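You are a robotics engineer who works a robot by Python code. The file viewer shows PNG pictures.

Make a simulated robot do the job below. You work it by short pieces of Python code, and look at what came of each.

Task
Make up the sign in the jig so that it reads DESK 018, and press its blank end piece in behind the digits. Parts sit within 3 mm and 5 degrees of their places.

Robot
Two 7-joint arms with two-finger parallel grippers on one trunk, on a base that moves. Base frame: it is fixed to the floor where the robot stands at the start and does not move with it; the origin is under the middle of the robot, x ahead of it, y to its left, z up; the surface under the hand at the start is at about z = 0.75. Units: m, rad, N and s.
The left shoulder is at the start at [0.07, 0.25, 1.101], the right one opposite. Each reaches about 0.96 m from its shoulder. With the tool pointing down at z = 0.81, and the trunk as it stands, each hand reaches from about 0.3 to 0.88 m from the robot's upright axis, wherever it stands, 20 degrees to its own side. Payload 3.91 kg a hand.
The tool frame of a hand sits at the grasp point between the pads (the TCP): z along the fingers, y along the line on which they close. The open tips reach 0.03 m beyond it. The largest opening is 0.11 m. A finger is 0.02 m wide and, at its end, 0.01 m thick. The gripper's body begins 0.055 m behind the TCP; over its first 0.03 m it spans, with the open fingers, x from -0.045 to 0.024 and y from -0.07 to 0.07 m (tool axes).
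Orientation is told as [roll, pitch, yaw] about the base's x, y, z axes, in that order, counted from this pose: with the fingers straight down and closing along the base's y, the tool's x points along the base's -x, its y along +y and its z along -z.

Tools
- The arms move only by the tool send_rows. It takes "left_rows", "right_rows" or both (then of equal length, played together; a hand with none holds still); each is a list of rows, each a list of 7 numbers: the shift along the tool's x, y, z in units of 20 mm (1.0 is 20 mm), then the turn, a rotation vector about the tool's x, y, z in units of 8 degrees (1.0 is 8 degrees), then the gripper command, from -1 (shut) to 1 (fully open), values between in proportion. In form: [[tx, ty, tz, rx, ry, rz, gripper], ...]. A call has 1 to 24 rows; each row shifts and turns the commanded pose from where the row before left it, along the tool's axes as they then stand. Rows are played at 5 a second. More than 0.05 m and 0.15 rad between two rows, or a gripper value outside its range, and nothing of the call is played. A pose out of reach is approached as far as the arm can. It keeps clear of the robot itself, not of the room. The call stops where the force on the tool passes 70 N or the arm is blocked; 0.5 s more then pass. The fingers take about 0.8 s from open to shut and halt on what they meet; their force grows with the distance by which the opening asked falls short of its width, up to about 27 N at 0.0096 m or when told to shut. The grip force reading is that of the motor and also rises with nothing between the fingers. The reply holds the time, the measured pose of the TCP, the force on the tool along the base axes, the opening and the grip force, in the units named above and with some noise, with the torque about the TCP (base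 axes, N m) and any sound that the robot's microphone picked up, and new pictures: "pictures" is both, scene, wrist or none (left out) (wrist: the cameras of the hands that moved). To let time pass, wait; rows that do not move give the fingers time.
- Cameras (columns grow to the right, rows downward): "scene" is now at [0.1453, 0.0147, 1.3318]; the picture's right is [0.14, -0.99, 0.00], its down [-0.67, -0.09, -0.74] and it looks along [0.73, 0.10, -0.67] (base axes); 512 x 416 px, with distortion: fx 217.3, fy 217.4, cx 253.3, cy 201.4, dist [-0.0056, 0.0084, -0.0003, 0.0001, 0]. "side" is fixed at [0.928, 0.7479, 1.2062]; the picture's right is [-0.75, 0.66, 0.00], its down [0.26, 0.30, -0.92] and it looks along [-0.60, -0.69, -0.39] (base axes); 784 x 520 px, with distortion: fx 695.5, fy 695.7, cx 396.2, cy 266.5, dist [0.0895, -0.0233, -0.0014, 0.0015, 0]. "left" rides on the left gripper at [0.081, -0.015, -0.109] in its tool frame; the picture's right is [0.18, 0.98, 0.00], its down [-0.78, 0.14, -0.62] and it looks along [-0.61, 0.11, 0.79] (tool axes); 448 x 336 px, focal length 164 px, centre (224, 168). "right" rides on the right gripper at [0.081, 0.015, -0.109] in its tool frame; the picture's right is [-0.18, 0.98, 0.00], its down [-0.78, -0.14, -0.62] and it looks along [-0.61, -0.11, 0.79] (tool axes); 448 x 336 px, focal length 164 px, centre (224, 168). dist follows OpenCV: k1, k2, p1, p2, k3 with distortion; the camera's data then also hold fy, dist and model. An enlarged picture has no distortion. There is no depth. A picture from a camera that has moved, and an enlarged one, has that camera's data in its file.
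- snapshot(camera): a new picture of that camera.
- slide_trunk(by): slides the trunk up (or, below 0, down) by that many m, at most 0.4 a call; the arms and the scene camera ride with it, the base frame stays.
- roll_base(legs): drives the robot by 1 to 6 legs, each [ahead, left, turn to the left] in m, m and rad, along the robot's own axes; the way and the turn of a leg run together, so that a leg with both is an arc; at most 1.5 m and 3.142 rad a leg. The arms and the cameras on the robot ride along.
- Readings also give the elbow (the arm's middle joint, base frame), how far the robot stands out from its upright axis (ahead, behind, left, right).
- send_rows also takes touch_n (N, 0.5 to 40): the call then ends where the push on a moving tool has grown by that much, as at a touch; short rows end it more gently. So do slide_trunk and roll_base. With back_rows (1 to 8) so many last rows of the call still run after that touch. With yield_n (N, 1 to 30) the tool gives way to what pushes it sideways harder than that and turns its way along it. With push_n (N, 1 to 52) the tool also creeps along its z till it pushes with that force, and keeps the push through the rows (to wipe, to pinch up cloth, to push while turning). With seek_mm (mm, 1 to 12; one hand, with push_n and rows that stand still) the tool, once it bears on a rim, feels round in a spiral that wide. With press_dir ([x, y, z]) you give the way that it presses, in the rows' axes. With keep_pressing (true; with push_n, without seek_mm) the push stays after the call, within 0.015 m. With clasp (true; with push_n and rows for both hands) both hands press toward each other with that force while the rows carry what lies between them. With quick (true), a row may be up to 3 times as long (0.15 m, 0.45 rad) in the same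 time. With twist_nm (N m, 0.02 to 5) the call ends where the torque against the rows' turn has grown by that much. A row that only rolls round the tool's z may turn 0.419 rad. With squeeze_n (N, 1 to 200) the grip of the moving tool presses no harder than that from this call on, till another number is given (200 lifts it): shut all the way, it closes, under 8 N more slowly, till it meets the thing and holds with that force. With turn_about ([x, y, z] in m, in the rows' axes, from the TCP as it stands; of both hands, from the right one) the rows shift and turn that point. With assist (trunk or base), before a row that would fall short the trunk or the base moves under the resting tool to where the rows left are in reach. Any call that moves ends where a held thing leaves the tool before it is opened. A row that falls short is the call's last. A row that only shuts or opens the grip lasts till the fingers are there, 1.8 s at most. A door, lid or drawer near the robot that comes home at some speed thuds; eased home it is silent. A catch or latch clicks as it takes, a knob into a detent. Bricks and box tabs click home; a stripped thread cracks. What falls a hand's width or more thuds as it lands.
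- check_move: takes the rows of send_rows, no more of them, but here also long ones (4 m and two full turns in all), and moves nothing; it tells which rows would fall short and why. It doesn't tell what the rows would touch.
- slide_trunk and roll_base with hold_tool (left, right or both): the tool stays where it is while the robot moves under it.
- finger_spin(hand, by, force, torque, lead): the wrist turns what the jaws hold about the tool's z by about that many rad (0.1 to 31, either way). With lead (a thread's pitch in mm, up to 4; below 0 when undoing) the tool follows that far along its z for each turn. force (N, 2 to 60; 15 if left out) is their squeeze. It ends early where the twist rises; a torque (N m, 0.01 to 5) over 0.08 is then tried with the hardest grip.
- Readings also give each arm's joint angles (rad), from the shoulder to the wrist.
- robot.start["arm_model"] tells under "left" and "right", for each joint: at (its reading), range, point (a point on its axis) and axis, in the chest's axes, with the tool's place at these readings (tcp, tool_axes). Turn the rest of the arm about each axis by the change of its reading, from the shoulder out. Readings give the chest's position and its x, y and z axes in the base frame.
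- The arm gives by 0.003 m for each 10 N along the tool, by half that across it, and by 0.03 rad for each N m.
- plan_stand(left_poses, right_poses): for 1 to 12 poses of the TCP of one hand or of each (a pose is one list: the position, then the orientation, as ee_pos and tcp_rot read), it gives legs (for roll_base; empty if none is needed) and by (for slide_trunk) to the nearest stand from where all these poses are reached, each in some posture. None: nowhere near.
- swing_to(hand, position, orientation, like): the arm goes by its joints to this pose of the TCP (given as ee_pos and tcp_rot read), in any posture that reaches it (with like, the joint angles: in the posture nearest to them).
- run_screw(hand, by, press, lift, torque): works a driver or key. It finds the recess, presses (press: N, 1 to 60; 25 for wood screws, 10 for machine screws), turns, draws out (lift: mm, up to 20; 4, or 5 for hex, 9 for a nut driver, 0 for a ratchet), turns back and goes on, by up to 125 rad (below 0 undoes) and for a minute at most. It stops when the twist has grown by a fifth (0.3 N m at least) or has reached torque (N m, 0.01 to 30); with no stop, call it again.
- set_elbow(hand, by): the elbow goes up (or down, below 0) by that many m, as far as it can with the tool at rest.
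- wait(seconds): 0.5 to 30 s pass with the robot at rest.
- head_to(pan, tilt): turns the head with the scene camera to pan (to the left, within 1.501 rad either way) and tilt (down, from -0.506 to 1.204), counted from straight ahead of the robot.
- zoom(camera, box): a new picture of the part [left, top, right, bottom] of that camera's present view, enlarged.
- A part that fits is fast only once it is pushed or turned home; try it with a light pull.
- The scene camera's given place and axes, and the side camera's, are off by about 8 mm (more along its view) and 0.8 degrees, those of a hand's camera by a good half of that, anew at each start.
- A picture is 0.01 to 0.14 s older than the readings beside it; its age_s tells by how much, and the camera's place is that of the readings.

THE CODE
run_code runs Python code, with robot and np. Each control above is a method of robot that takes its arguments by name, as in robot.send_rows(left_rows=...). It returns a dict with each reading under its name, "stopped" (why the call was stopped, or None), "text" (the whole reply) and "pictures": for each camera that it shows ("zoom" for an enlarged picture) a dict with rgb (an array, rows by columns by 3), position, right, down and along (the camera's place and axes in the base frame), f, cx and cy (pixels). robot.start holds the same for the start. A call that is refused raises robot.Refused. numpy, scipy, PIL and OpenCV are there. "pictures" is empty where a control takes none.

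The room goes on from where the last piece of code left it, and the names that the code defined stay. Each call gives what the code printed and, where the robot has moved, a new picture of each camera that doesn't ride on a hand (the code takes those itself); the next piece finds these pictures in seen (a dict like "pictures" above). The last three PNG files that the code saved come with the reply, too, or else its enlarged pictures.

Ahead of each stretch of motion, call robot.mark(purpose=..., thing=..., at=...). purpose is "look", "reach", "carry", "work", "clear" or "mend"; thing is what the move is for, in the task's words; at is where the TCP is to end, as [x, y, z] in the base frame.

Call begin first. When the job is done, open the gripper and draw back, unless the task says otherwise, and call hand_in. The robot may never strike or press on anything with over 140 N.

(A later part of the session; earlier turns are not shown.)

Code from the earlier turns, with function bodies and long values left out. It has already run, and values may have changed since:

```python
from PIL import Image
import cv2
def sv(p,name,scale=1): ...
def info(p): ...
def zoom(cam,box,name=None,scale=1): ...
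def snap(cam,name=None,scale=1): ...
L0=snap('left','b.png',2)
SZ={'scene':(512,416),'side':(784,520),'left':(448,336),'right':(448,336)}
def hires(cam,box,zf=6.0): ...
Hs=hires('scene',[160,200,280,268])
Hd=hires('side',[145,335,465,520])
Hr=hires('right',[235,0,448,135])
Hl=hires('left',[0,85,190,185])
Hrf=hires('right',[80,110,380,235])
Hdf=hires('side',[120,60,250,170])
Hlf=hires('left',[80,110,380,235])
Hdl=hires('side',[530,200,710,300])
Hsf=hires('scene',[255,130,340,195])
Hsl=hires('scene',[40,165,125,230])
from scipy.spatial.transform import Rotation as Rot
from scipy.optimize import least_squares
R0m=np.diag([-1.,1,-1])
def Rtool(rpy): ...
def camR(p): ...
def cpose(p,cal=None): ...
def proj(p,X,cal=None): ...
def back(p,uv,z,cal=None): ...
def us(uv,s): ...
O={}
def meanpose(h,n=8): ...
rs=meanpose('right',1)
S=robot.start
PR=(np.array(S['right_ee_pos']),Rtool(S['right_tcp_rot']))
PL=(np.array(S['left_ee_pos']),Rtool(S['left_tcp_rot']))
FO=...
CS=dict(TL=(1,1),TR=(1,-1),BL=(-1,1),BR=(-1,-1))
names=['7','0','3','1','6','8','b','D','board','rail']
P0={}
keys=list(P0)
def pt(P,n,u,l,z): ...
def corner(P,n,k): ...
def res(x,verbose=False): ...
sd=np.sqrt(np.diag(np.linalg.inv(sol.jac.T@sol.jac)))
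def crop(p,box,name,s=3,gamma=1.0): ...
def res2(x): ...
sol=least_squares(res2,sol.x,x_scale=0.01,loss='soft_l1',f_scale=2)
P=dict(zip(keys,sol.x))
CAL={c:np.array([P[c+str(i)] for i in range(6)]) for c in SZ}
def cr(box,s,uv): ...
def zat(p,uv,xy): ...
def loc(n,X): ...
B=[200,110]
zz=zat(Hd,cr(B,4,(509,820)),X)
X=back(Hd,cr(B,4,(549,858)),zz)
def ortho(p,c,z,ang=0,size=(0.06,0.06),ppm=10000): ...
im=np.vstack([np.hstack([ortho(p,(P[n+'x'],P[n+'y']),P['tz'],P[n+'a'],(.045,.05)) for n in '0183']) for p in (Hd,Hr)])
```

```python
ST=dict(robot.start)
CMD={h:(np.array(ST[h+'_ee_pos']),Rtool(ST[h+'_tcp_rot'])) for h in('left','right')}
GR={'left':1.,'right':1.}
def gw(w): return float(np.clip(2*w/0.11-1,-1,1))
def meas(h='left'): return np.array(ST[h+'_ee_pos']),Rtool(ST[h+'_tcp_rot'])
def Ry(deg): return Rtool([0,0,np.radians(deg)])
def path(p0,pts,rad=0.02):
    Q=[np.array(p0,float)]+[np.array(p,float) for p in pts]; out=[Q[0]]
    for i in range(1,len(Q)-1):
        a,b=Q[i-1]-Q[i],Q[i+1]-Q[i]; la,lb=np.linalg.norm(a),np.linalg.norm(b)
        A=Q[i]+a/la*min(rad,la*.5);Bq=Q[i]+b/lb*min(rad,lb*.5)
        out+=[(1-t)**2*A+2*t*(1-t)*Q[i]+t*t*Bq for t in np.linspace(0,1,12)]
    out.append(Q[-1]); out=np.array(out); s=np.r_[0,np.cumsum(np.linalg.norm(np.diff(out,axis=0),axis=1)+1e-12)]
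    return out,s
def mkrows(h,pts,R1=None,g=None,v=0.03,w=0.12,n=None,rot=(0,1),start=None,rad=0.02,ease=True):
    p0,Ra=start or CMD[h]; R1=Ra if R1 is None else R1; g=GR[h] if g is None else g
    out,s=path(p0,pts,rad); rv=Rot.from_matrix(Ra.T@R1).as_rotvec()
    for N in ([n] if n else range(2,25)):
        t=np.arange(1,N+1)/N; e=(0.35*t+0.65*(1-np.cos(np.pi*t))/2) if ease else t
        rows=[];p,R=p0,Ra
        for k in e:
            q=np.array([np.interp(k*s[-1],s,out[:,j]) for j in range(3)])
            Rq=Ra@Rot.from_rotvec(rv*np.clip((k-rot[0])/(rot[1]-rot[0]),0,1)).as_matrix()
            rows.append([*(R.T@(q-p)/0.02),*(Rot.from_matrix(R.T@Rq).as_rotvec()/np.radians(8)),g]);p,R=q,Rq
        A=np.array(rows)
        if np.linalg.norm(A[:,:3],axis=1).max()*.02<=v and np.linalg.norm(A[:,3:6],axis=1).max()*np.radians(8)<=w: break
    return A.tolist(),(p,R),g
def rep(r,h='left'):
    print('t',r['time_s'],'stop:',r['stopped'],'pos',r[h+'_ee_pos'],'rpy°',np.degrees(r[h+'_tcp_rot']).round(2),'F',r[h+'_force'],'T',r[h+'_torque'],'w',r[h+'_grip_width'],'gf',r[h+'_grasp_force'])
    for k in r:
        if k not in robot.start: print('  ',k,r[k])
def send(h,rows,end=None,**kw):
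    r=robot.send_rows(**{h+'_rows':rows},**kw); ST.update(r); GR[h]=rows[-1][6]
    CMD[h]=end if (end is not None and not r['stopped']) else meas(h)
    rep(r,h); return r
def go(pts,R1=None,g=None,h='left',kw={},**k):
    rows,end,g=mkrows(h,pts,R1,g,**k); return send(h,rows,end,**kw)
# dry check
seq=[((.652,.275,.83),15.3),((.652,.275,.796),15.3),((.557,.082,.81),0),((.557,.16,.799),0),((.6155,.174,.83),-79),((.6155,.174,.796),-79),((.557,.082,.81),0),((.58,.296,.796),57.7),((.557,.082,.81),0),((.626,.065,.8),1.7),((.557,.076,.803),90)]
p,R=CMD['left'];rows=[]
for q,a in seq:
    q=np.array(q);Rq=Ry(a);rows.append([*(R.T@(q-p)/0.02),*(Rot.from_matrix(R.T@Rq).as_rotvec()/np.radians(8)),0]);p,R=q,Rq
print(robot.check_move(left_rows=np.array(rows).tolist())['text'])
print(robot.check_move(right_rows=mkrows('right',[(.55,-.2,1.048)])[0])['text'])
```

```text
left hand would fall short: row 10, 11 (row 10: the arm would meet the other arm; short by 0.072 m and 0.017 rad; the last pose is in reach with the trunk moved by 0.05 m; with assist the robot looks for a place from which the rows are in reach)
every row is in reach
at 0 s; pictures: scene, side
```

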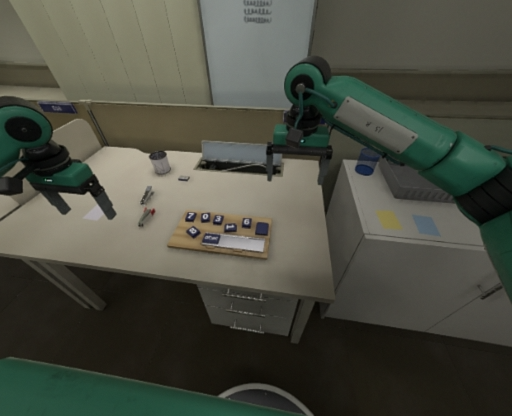

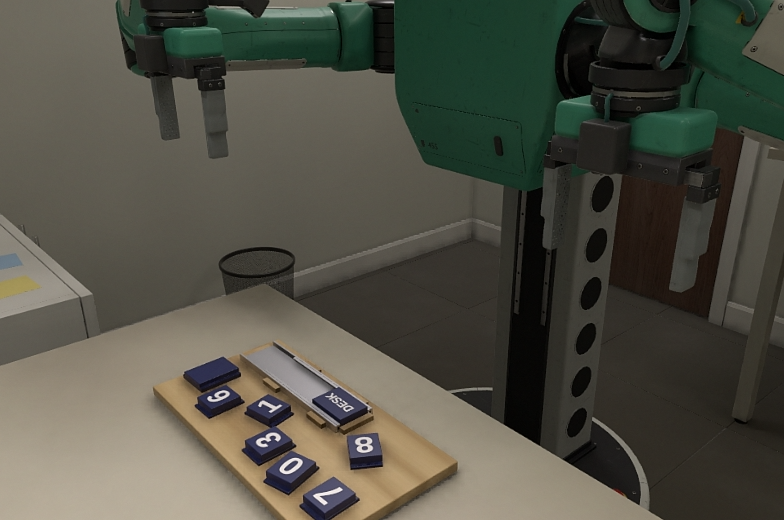

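```python
robot.mark(purpose='clear',thing='room over the jig',at=[.565,-.17,1.048])
r=go([(.565,-.17,1.048)],h='right',v=.04)
ZG=0.7958
robot.mark(purpose='reach',thing='digit 0',at=[P['0x'],P['0y'],ZG])
r=go([(P['0x'],P['0y'],.87),(P['0x'],P['0y'],.818)],Ry(np.degrees(P['0a'])),gw(.039),v=.04,rot=(0,.85),rad=.05)
print(r['text'])
def look(tag=None,hb=(150,70,300,200)):
    h=hires('left',list(hb)); t,R=meas()
    c=proj(dict(robot.start['pictures']['side'],cam='side'),t+[0,0,-.03])
    x=float(np.clip(c[0]-65,0,784-131));y=float(np.clip(c[1]-45,0,520-87))
    d=hires('side',[x,y,x+130,y+86])
    return dict(h=h,d=d,pose=(t,R),w=ST['left_grip_width'])
def draw(p,polys,name,s=2,gamma=.75):
    a=(255*(p['rgb']/255.)**gamma).astype(np.uint8); a=cv2.resize(a,None,fx=s,fy=s,interpolation=cv2.INTER_CUBIC)
    for X,col in polys:
        uv=(proj(p,np.array(X))+.5)*s-.5
        cv2.polylines(a,[np.round(uv*16).astype(np.int32)],True,col,1,cv2.LINE_AA,4)
    Image.fromarray(a).save(name)
def fpoly(L):
    t,R=L['pose']; return [([t+R@np.array([sx*P['fw'],sy*(L['w']/2+P['fd']),z]) for sx,z in((1,0.01),(1,.03),(-1,.03),(-1,0.01))],(255,0,0)) for sy in(1,-1)]
def tpoly(n): return [([corner(P,n,k) for k in('TL','TR','BR','BL')],(0,255,0))]
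L1=look()
draw(L1['h'],fpoly(L1)+tpoly('0')+tpoly('3')+tpoly('7'),'a.png',1.5);draw(L1['d'],fpoly(L1)+tpoly('0'),'b.png')
```

```text
t 2.3 stop: None pos [0.5621, -0.1692, 1.05] rpy° [-0.06  0.11  0.  ] F [-0.2, -0.1, 0.5] T [0.03, 0.0, -0.02] w 0.1102 gf 0.0
   right joints allow a turn about the tool's z of [5.061, -0.873]
t 6.0 stop: None pos [0.6481, 0.2753, 0.8208] rpy° [ 0.06  0.11 15.18] F [-0.3, -0.1, 0.1] T [0.02, 0.0, 0.01] w 0.0387 gf 0.0
   left joints allow a turn about the tool's z of [4.014, -2.094]
time_s: 6.0
left_ee_pos: [0.6481, 0.2753, 0.8208]
left_tcp_rot: [0.001, 0.002, 0.265]
left_force: [-0.3, -0.1, 0.1]
left_torque: [0.02, 0.0, 0.01]
left_grip_width: 0.0387
left_grasp_force: 0.0
left_joint angles: [1.152, 0.733, -1.166, 1.536, 1.257, -1.67, 0.99]
left_elbow: [0.3595, 0.503, 0.9848]
right_ee_pos: [0.5637, -0.1706, 1.0498]
right_tcp_rot: [-0.001, 0.002, 0.0]
right_force: [0.0, 0.5, 0.2]
right_torque: [0.0, 0.03, -0.01]
right_grip_width: 0.1102
right_grasp_force: 0.1
right_joint angles: [1.738, 0.684, -1.421, 1.784, -1.388, 1.792, -2.011]
right_elbow: [0.3855, -0.4893, 1.1572]
left joints allow a turn about the tool's z of: [4.014, -2.094]
trunk travel left (down, up): [-0.536, 0.404]
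robot x, y, heading: [0.0022, -0.0013, 0.001]
stands out: [0.704, 0.29, 0.589, 0.562]
chest position: [0.0047, 0.0005, 1.1007]
chest axes: [[1.0, 0.0, -0.0042], [0.0, 1.0, -0.0002], [0.0042, 0.0002, 1.0]]
head pan, tilt: [0.138, 0.733]
at 6 s; pictures: scene, side, a.png, b.png
```

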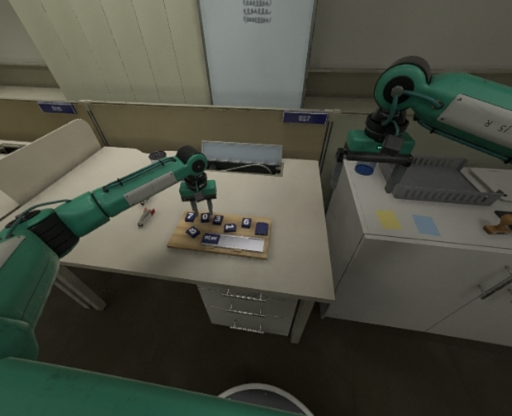

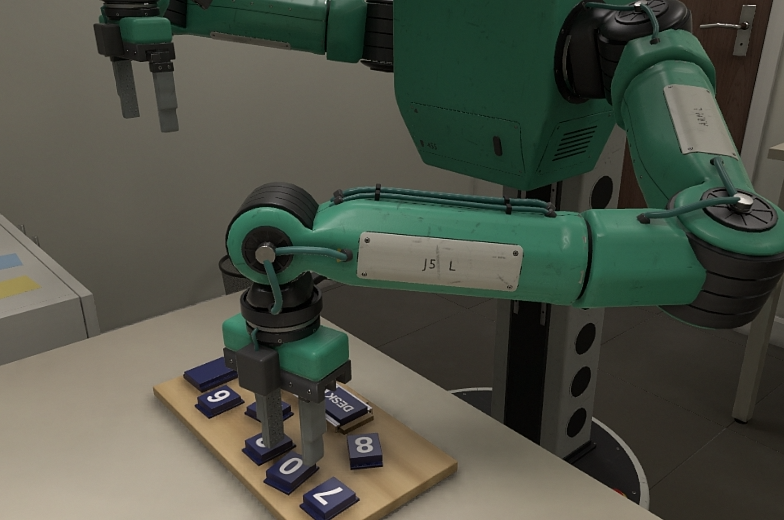

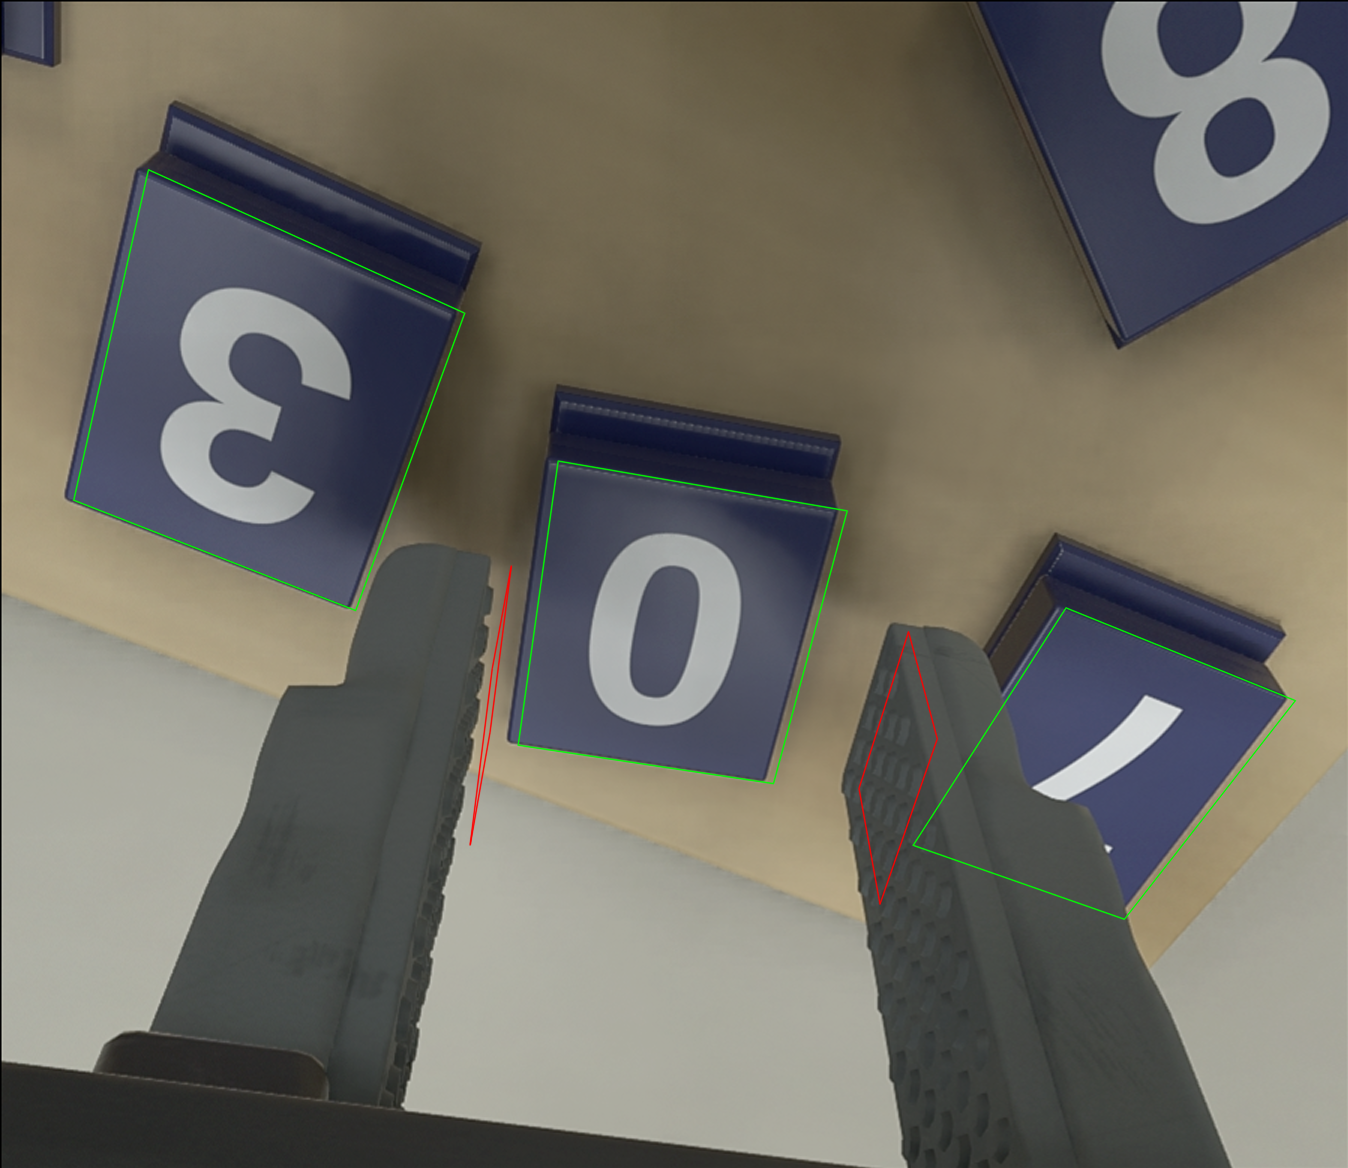

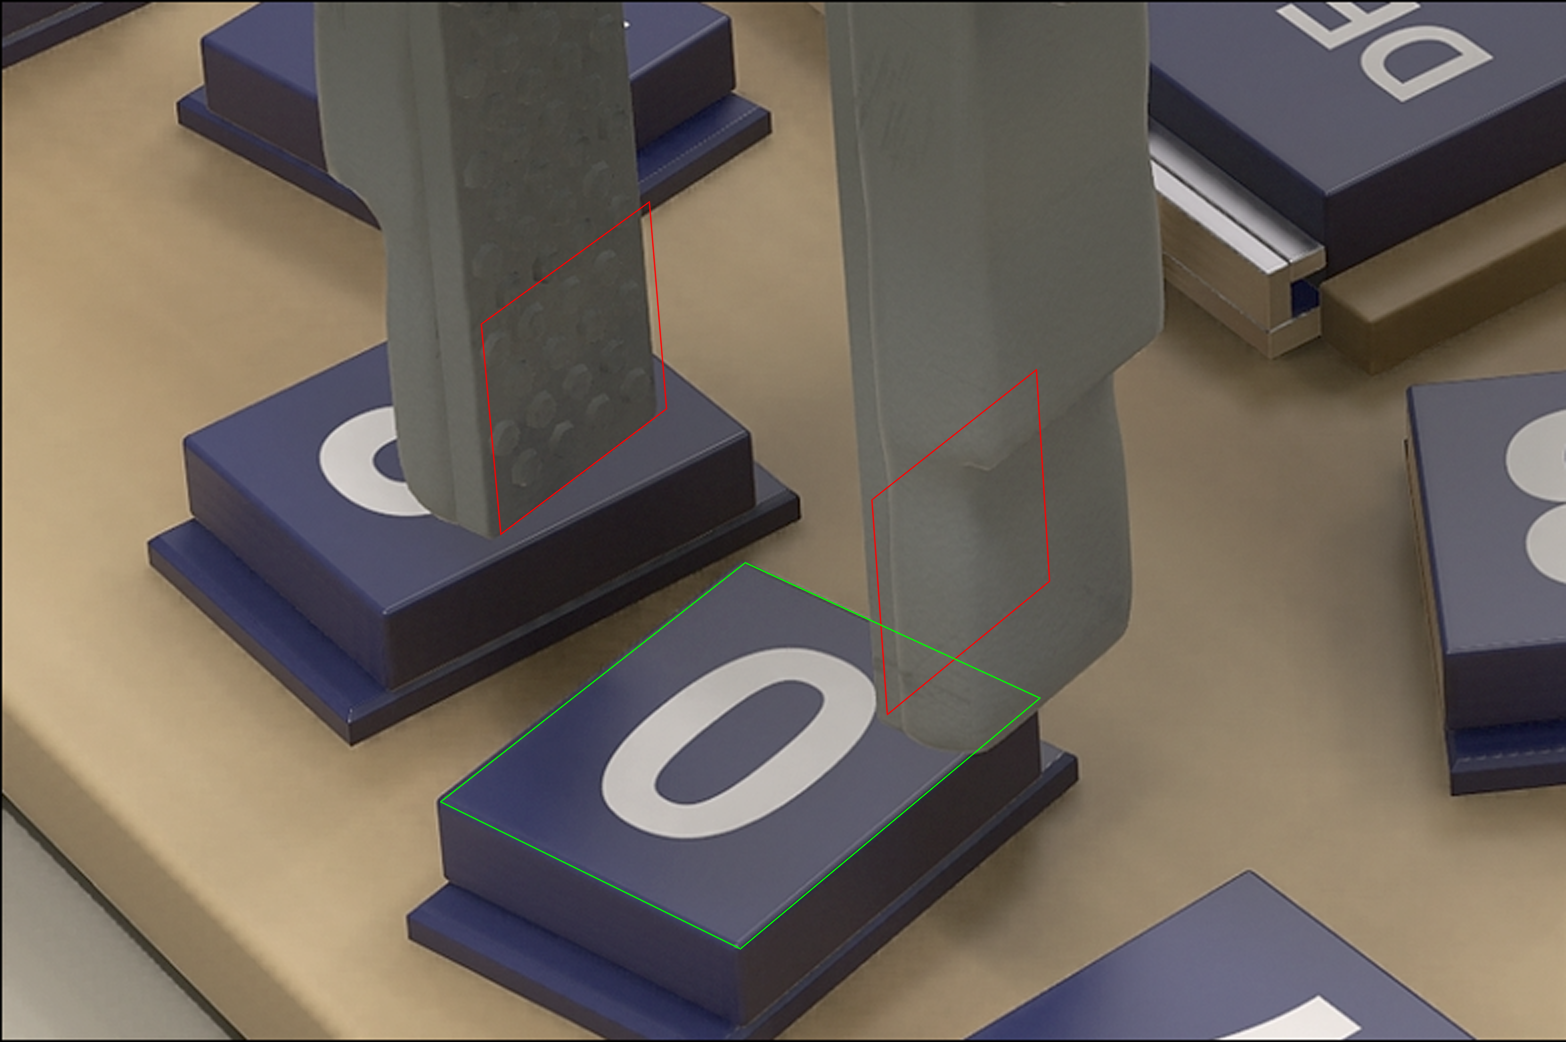

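```python
Rc=camR(L0); TC_R=Rc@PL[1]; TC_t=PL[1].T@(L0['position']-PL[0]); print(TC_t,TC_R)
def tcp_from(p):
    R=camR(p).T@TC_R; return np.array(p['position'])-R@TC_t,R
def rpy(R): return Rot.from_matrix(R@R0m).as_euler('xyz',degrees=True).round(2)
t,R=tcp_from(L1['h']);print(t,rpy(R))
for i in range(3):
    r=robot.snapshot(camera='left');t,R=tcp_from(r['pictures']['left']);print(t,rpy(R),r['text'],r['taken'])
def look(hb=(150,70,300,200)):
    h=hires('left',list(hb)); t,R=tcp_from(h)
    c=proj(dict(robot.start['pictures']['side'],cam='side'),t+[0,0,-.035])
    x=float(np.clip(c[0]-65,0,784-131));y=float(np.clip(c[1]-42,0,520-87))
    d=hires('side',[x,y,x+130,y+86])
    return dict(h=h,d=d,pose=(t,R),w=ST['left_grip_width'])
L1=look()
draw(L1['h'],fpoly(L1)+tpoly('0')+tpoly('3')+tpoly('7')+tpoly('8'),'a.png',1.5);draw(L1['d'],fpoly(L1)+tpoly('0'),'b.png')
```

```text
[ 0.08091006 -0.01451001 -0.11000469] [[ 1.78414120e-01  9.83955438e-01 -3.13612530e-04]
 [-7.75850301e-01  1.40483753e-01 -6.15077739e-01]
 [-6.05165029e-01  1.09981870e-01  7.88466408e-01]]
[0.64860839 0.27355876 0.81956389] [ 0.07  0.03 15.15]
[0.64860839 0.27355876 0.81956389] [ 0.07  0.03 15.15] taken 
[0.64860839 0.27355876 0.81956389] [ 0.07  0.03 15.15] taken 
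[0.64860839 0.27355876 0.81956389] [ 0.07  0.03 15.15] taken
at 6 s; pictures: a.png, b.png
```

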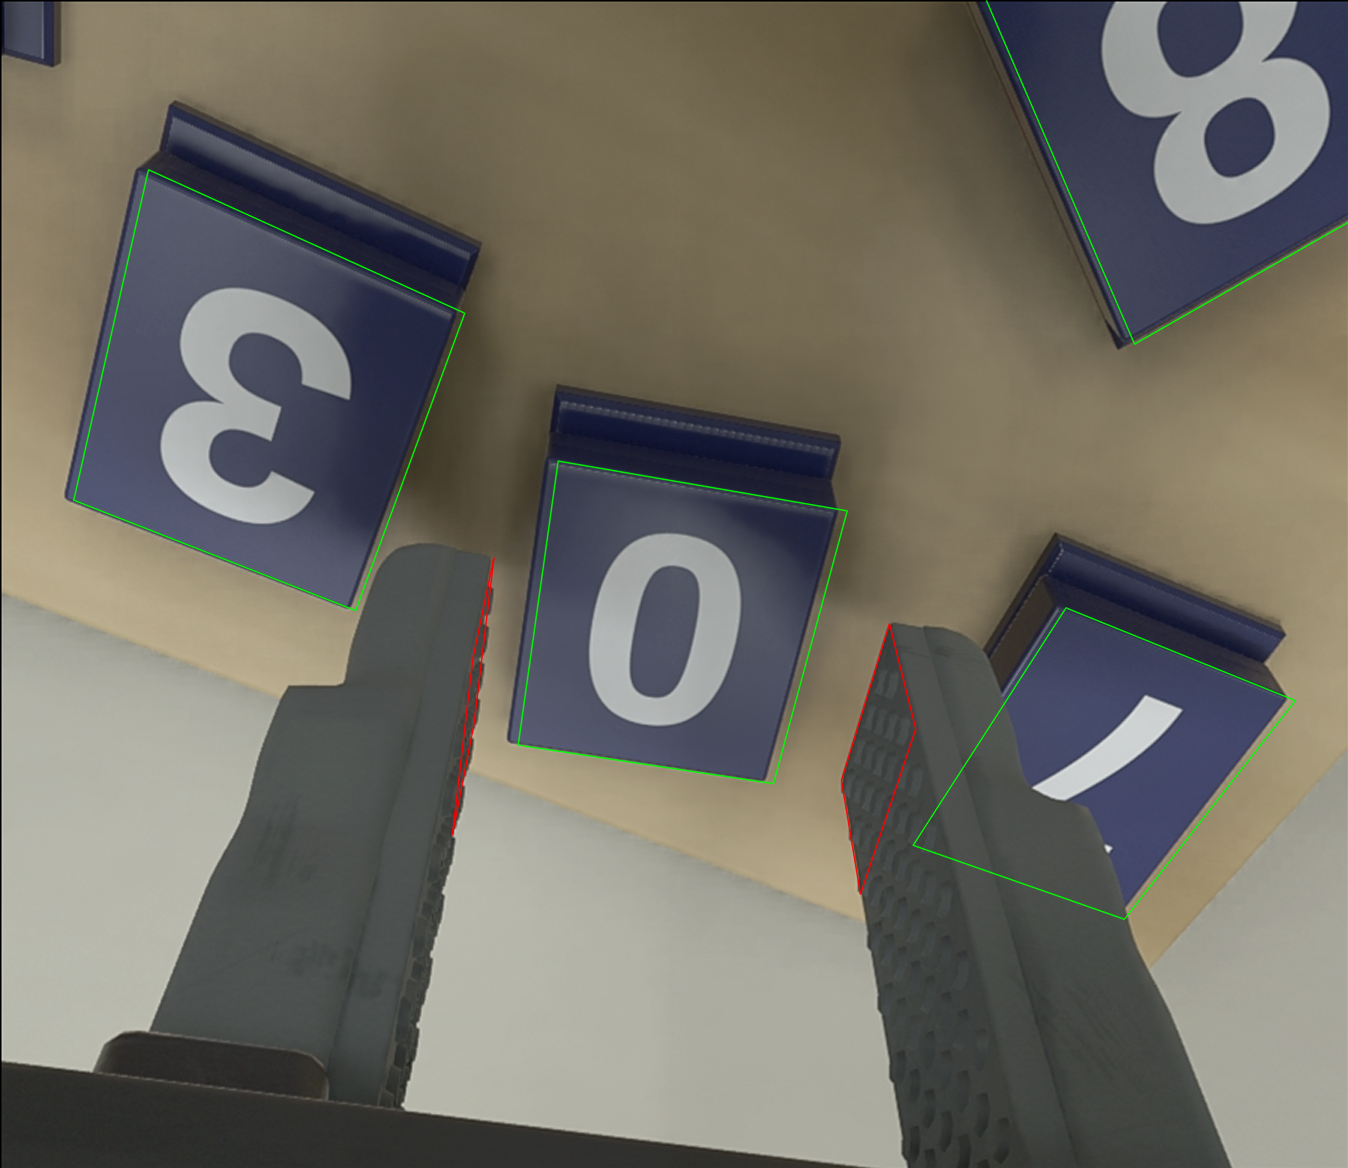

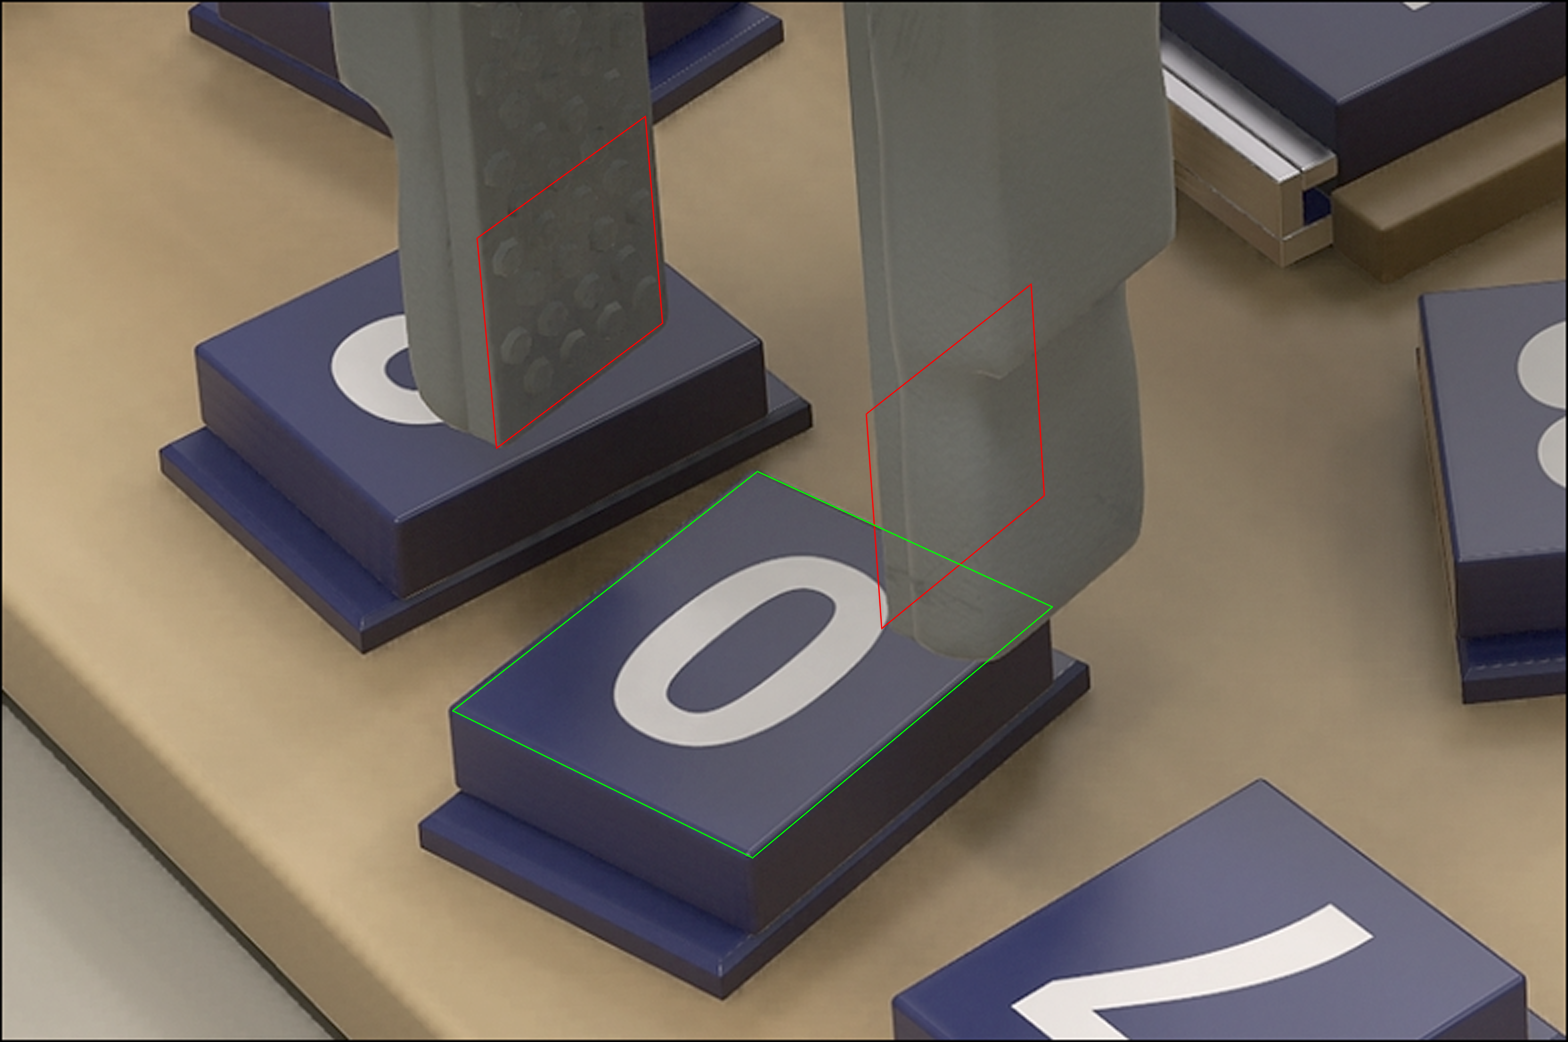

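```python
from scipy.ndimage import map_coordinates,gaussian_filter1d
ZB=0.7632; ZF=0.7662
def box(u,l,z0,z1): return np.array([[a*u/2,b*l/2,z] for a in(1,-1) for b in(1,-1) for z in(z0,z1)])
def bev(u,l,z0,z1,b=.0005): return np.vstack([box(u,l,z0,z1-b),box(u-2*b,l-2*b,z0,z1)])
def shape(n):
    if n=='b': return [box(.0514,.044,.001,.006),bev(.0512,.0364,.006,.011)]
    w=.0518 if n=='D' else .0316
    return [box(.044,w,0,.003),bev(.036,w,.003,.011)]
def Rz(a): return Rot.from_euler('z',a).as_matrix()
OBJ={n:(np.array([P[n+'x'],P[n+'y'],ZF if n=='D' else ZB]),Rz(P[n+'a'])) for n in '703168bD'}
def fboxes(pose,w):
    t,R=pose;o=[]
    for sy in(1,-1):
        for th,z0,z1 in((.0105,0.005,.03),(.015,-.055,.008)):
            o.append(np.array([[x,sy*(w/2+y),z] for x in(-.0102,.0102) for y in(0,th) for z in(z0,z1)])@R.T+t)
    o.append(np.array([[x,y,z] for x in(-.045,.026) for y in(-.07,.07) for z in(-.053,-.085)])@R.T+t)
    return o
def samples(p,objs,use,occ,rng=10):
    H,W=p['rgb'].shape[:2]; m=np.zeros((H,W),np.uint8); oc=m.copy(); hs=[]
    for n,(t,R) in objs.items():
        for b in shape(n):
            X=b@R.T+t; Rc,c=cpose(p)
            if ((X-c)@Rc[2]).min()<.02: continue
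            uv=proj(p,X); idx=cv2.convexHull(uv.astype(np.float32),returnPoints=False).ravel()
            cv2.fillConvexPoly(m,np.round(uv[idx]).astype(np.int32),1); hs.append((n,b[idx],uv[idx]))
    for X in occ: cv2.fillConvexPoly(oc,cv2.convexHull(proj(p,X).astype(np.float32)).astype(np.int32),1)
    oc[:2]=oc[-2:]=1;oc[:,:2]=oc[:,-2:]=1
    oc=cv2.dilate(oc,np.ones((2*rng+3,2*rng+3),np.uint8))
    I=p['rgb'][...,0].astype(float); out=[]
    for n,b,uv in hs:
        if n not in use: continue
        t,R=objs[n]
        for i in range(len(b)):
            j=(i+1)%len(b); d=uv[j]-uv[i]; Ln=np.linalg.norm(d)
            if Ln<14: continue
            d/=Ln; nr=np.array([d[1],-d[0]]); nr*=np.sign(nr@(uv[i]-uv.mean(0)))
            for k in np.linspace(6/Ln,1-6/Ln,max(1,min(40,int(Ln/8)))):
                Xl=b[i]+(b[j]-b[i])*k; q=proj(p,R@Xl+t); o=np.round(q+3*nr).astype(int)
                if not(0<=o[0]<W and 0<=o[1]<H) or m[o[1],o[0]] or oc[o[1],o[0]]: continue
                s=np.arange(-rng,rng+.01,.25); g=q+s[:,None,None]*nr+np.arange(-3,4)[None,:,None]*d
                pr=gaussian_filter1d(map_coordinates(I,[g[...,1],g[...,0]],order=1).mean(1),3,order=1)
                a=pr.argmax()
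                if pr[a]>1.2 and 0<a<len(s)-1: out.append((n,Xl,nr,q+s[a]*nr))
    return out
def shifted(p,dt,rv,c):
    Rr=Rot.from_rotvec(rv).as_matrix(); q=dict(p); q['position']=c+Rr@(np.array(p['position'])-c)+dt
    for k in('right','down','along'): q[k]=Rr@p[k]
    return q
def sres(p,objs,sm):
    X=np.array([objs[n][1]@Xl+objs[n][0] for n,Xl,_,_ in sm]); return ((proj(p,X)-np.array([s[3] for s in sm]))*np.array([s[2] for s in sm])).sum(1)
def locate(L,use):
    p0=L['h'];t0,_=tcp_from(p0);x=np.zeros(6)
    for rng in(14,8,4):
        p=shifted(p0,x[:3],x[3:],t0); sm=samples(p,OBJ,use,fboxes(tcp_from(p),L['w']),rng)
        so=least_squares(lambda x:np.r_[sres(shifted(p0,x[:3],x[3:],t0),OBJ,sm),x[3:]/.0007,x[:3]/.002],x,x_scale=.001,loss='soft_l1');x=so.x
    L['hv']=shifted(p0,x[:3],x[3:],t0);L['pose']=tcp_from(L['hv'])
    print('n',len(sm),'mad',np.median(abs(so.fun)).round(2),'shift mm',(x[:3]*1e3).round(2),'deg',np.degrees(x[3:]).round(2),'TCP',L['pose'][0].round(4),rpy(L['pose'][1]))
def fitobj(n,pics,occ,dof=(0,1,5)):
    t0,Ra=OBJ[n];x=np.zeros(len(dof))
    def ob(x):
        v=np.zeros(6);v[list(dof)]=x;return dict(OBJ,**{n:(t0+v[:3],Rot.from_rotvec(v[3:]).as_matrix()@Ra)})
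    for rng in(10,6,4):
        sms=[samples(p,ob(x),n,occ,rng) for p in pics]
        so=least_squares(lambda x:np.r_[np.concatenate([sres(p,ob(x),sm) for p,sm in zip(pics,sms) if sm]),x/np.array([.002]*3+[.01]*3)[list(dof)]],x,x_scale=.001,loss='soft_l1');x=so.x
    t,R=ob(x)[n];print(n,[len(s) for s in sms],'mad',np.median(abs(so.fun)).round(2),t.round(4),Rot.from_matrix(R).as_euler('xyz',degrees=True).round(2));return t,R
def opoly(ns):
    o=[]
    for n in ns:
        t,R=OBJ[n];a,b=shape(n)
        o+=[(a[[0,2,6,4]]@R.T+t,(0,255,255)),(b[[9,11,15,13]]@R.T+t,(0,255,0))]
    return o
L1=look((110,0,340,200));locate(L1,'70318')
for n in '70318': fitobj(n,[L1['hv']],fboxes(L1['pose'],L1['w'])); fitobj(n,[Hd,Hs,Hr],[])
draw(L1['hv'],fpoly(L1)+opoly('70318'),'a.png',1);draw(L1['d'],fpoly(L1)+opoly('03'),'b.png')
```

```text
n 616 mad 0.66 shift mm [-0.5   0.93  0.12] deg [-0.06 -0.16 -0.11] TCP [0.6481 0.2745 0.8197] [-0.03 -0.11 15.04]
7 [54] mad 0.2 [0.6471 0.3295 0.7632] [0.   0.   2.97]
7 [99, 30, 71] mad 0.74 [0.6472 0.3296 0.7632] [0.   0.   2.88]
0 [126] mad 0.24 [0.652  0.2747 0.7632] [ 0.  0. 15.]
0 [108, 29, 66] mad 0.75 [0.6521 0.2747 0.7632] [ 0.    0.   15.18]
3 [166] mad 0.47 [0.647  0.2257 0.7632] [0.   0.   0.83]
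3 [95, 30, 63] mad 0.71 [0.647  0.2255 0.7632] [0.   0.   0.88]
1 [127] mad 0.74 [0.6156 0.1741 0.7632] [  0.     0.   -78.62]
1 [84, 28, 70] mad 0.78 [0.6156 0.1738 0.7632] [  0.     0.   -78.89]
8 [157] mad 2.17 [0.5799 0.2963 0.7632] [ 0.    0.   58.31]
8 [113, 33, 70] mad 0.97 [0.58   0.2958 0.7632] [ 0.    0.   57.18]
at 6 s; pictures: a.png, b.png
```

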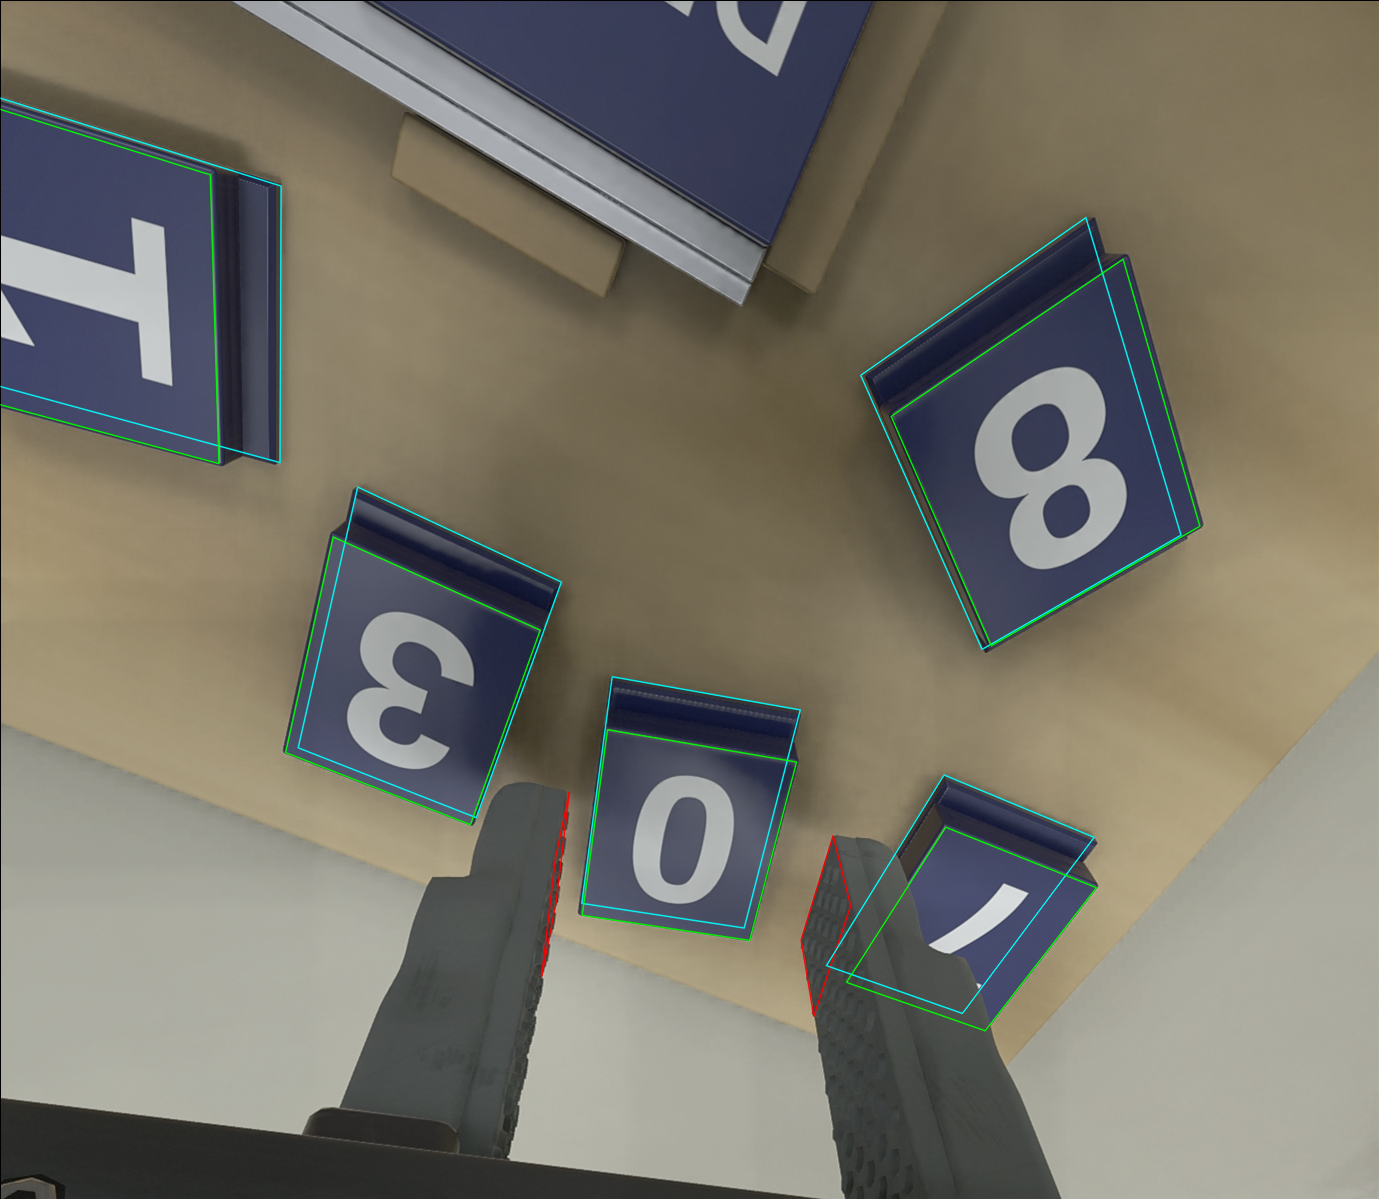

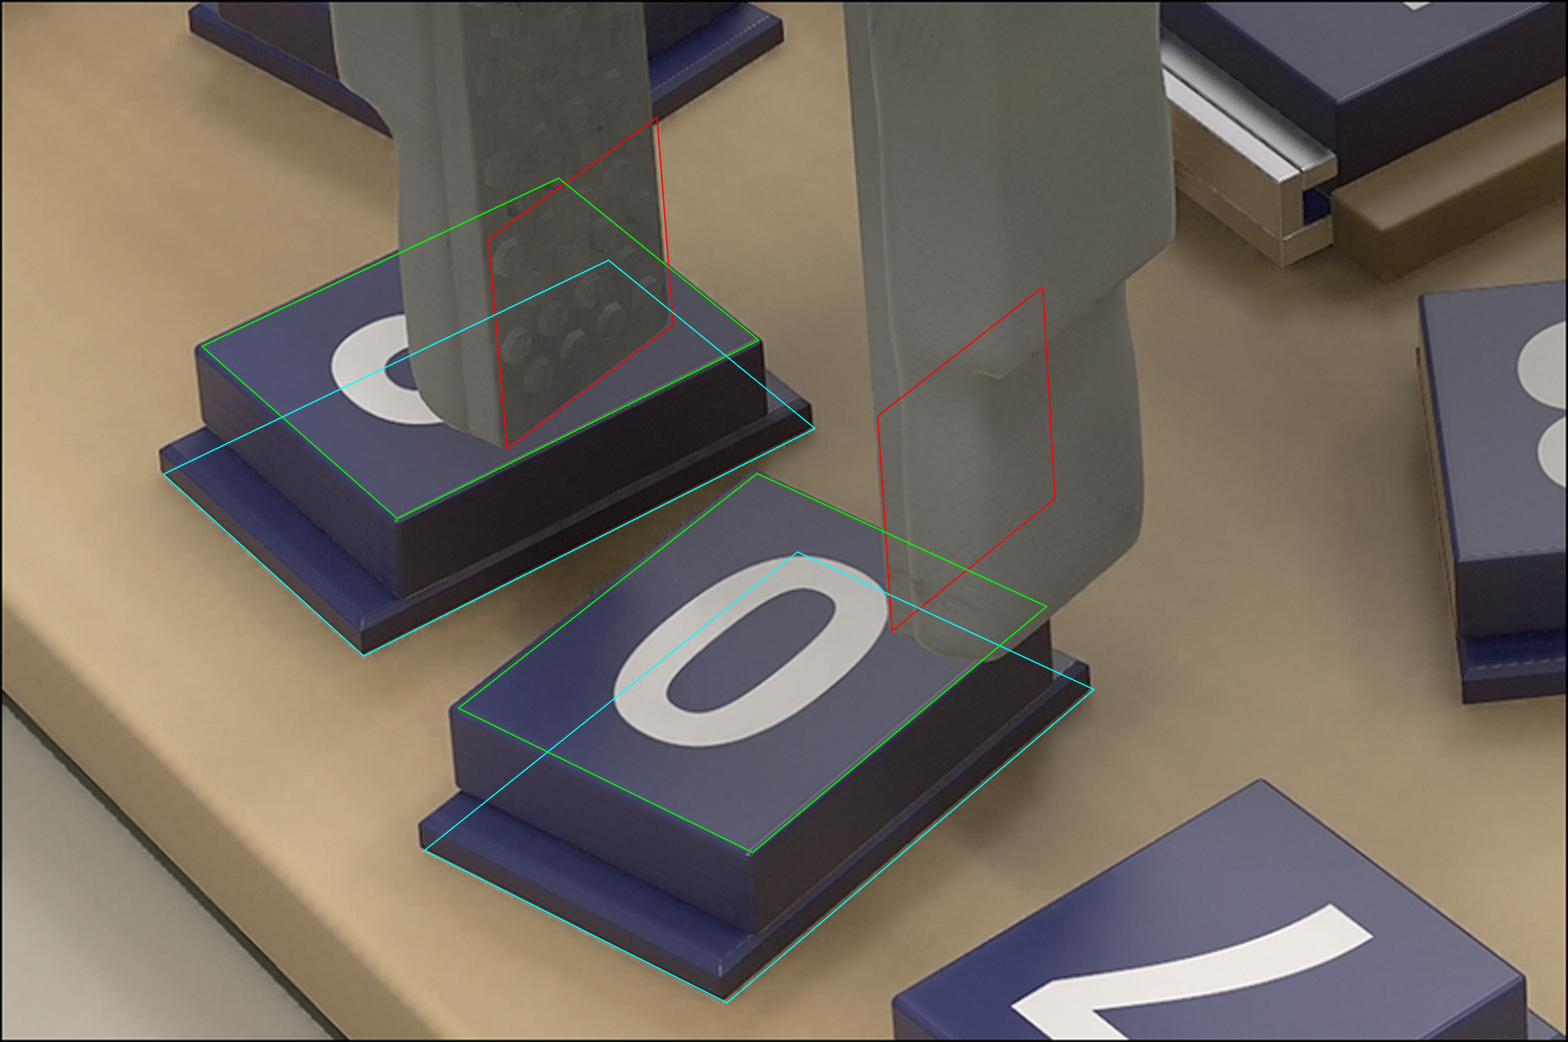

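```python
def sync(L): CMD['left']=(L['pose'][0].copy(),CMD['left'][1])
OBJ['0']=(np.array([.652,.2747,ZB]),Rz(np.radians(15.1)))
OBJ['8']=(np.array([.580,.2961,ZB]),Rz(np.radians(57.8)))
OBJ['1']=(np.array([.6156,.174,ZB]),Rz(np.radians(-78.8)))
sync(L1)
r=go([(.652,.2747,.808),(.652,.2747,ZG)],v=.008)
L2=look((110,0,340,200));locate(L2,'70318')
draw(L2['hv'],fpoly(L2)+opoly('70318'),'a.png',1);draw(L2['d'],fpoly(L2)+opoly('0'),'b.png',1.5)
```

```text
t 7.3 stop: None pos [0.6545, 0.2748, 0.7943] rpy° [ 0.17  0.17 15.24] F [0.7, 0.0, -0.1] T [-0.03, -0.02, 0.02] w 0.0387 gf 0.2
   left joints allow a turn about the tool's z of [4.014, -2.094]
n 637 mad 0.32 shift mm [-1.6   0.92  1.31] deg [0.23 0.32 0.04] TCP [0.6544 0.2749 0.7944] [ 0.43  0.38 15.2 ]
at 7 s; pictures: scene, side, a.png, b.png
```

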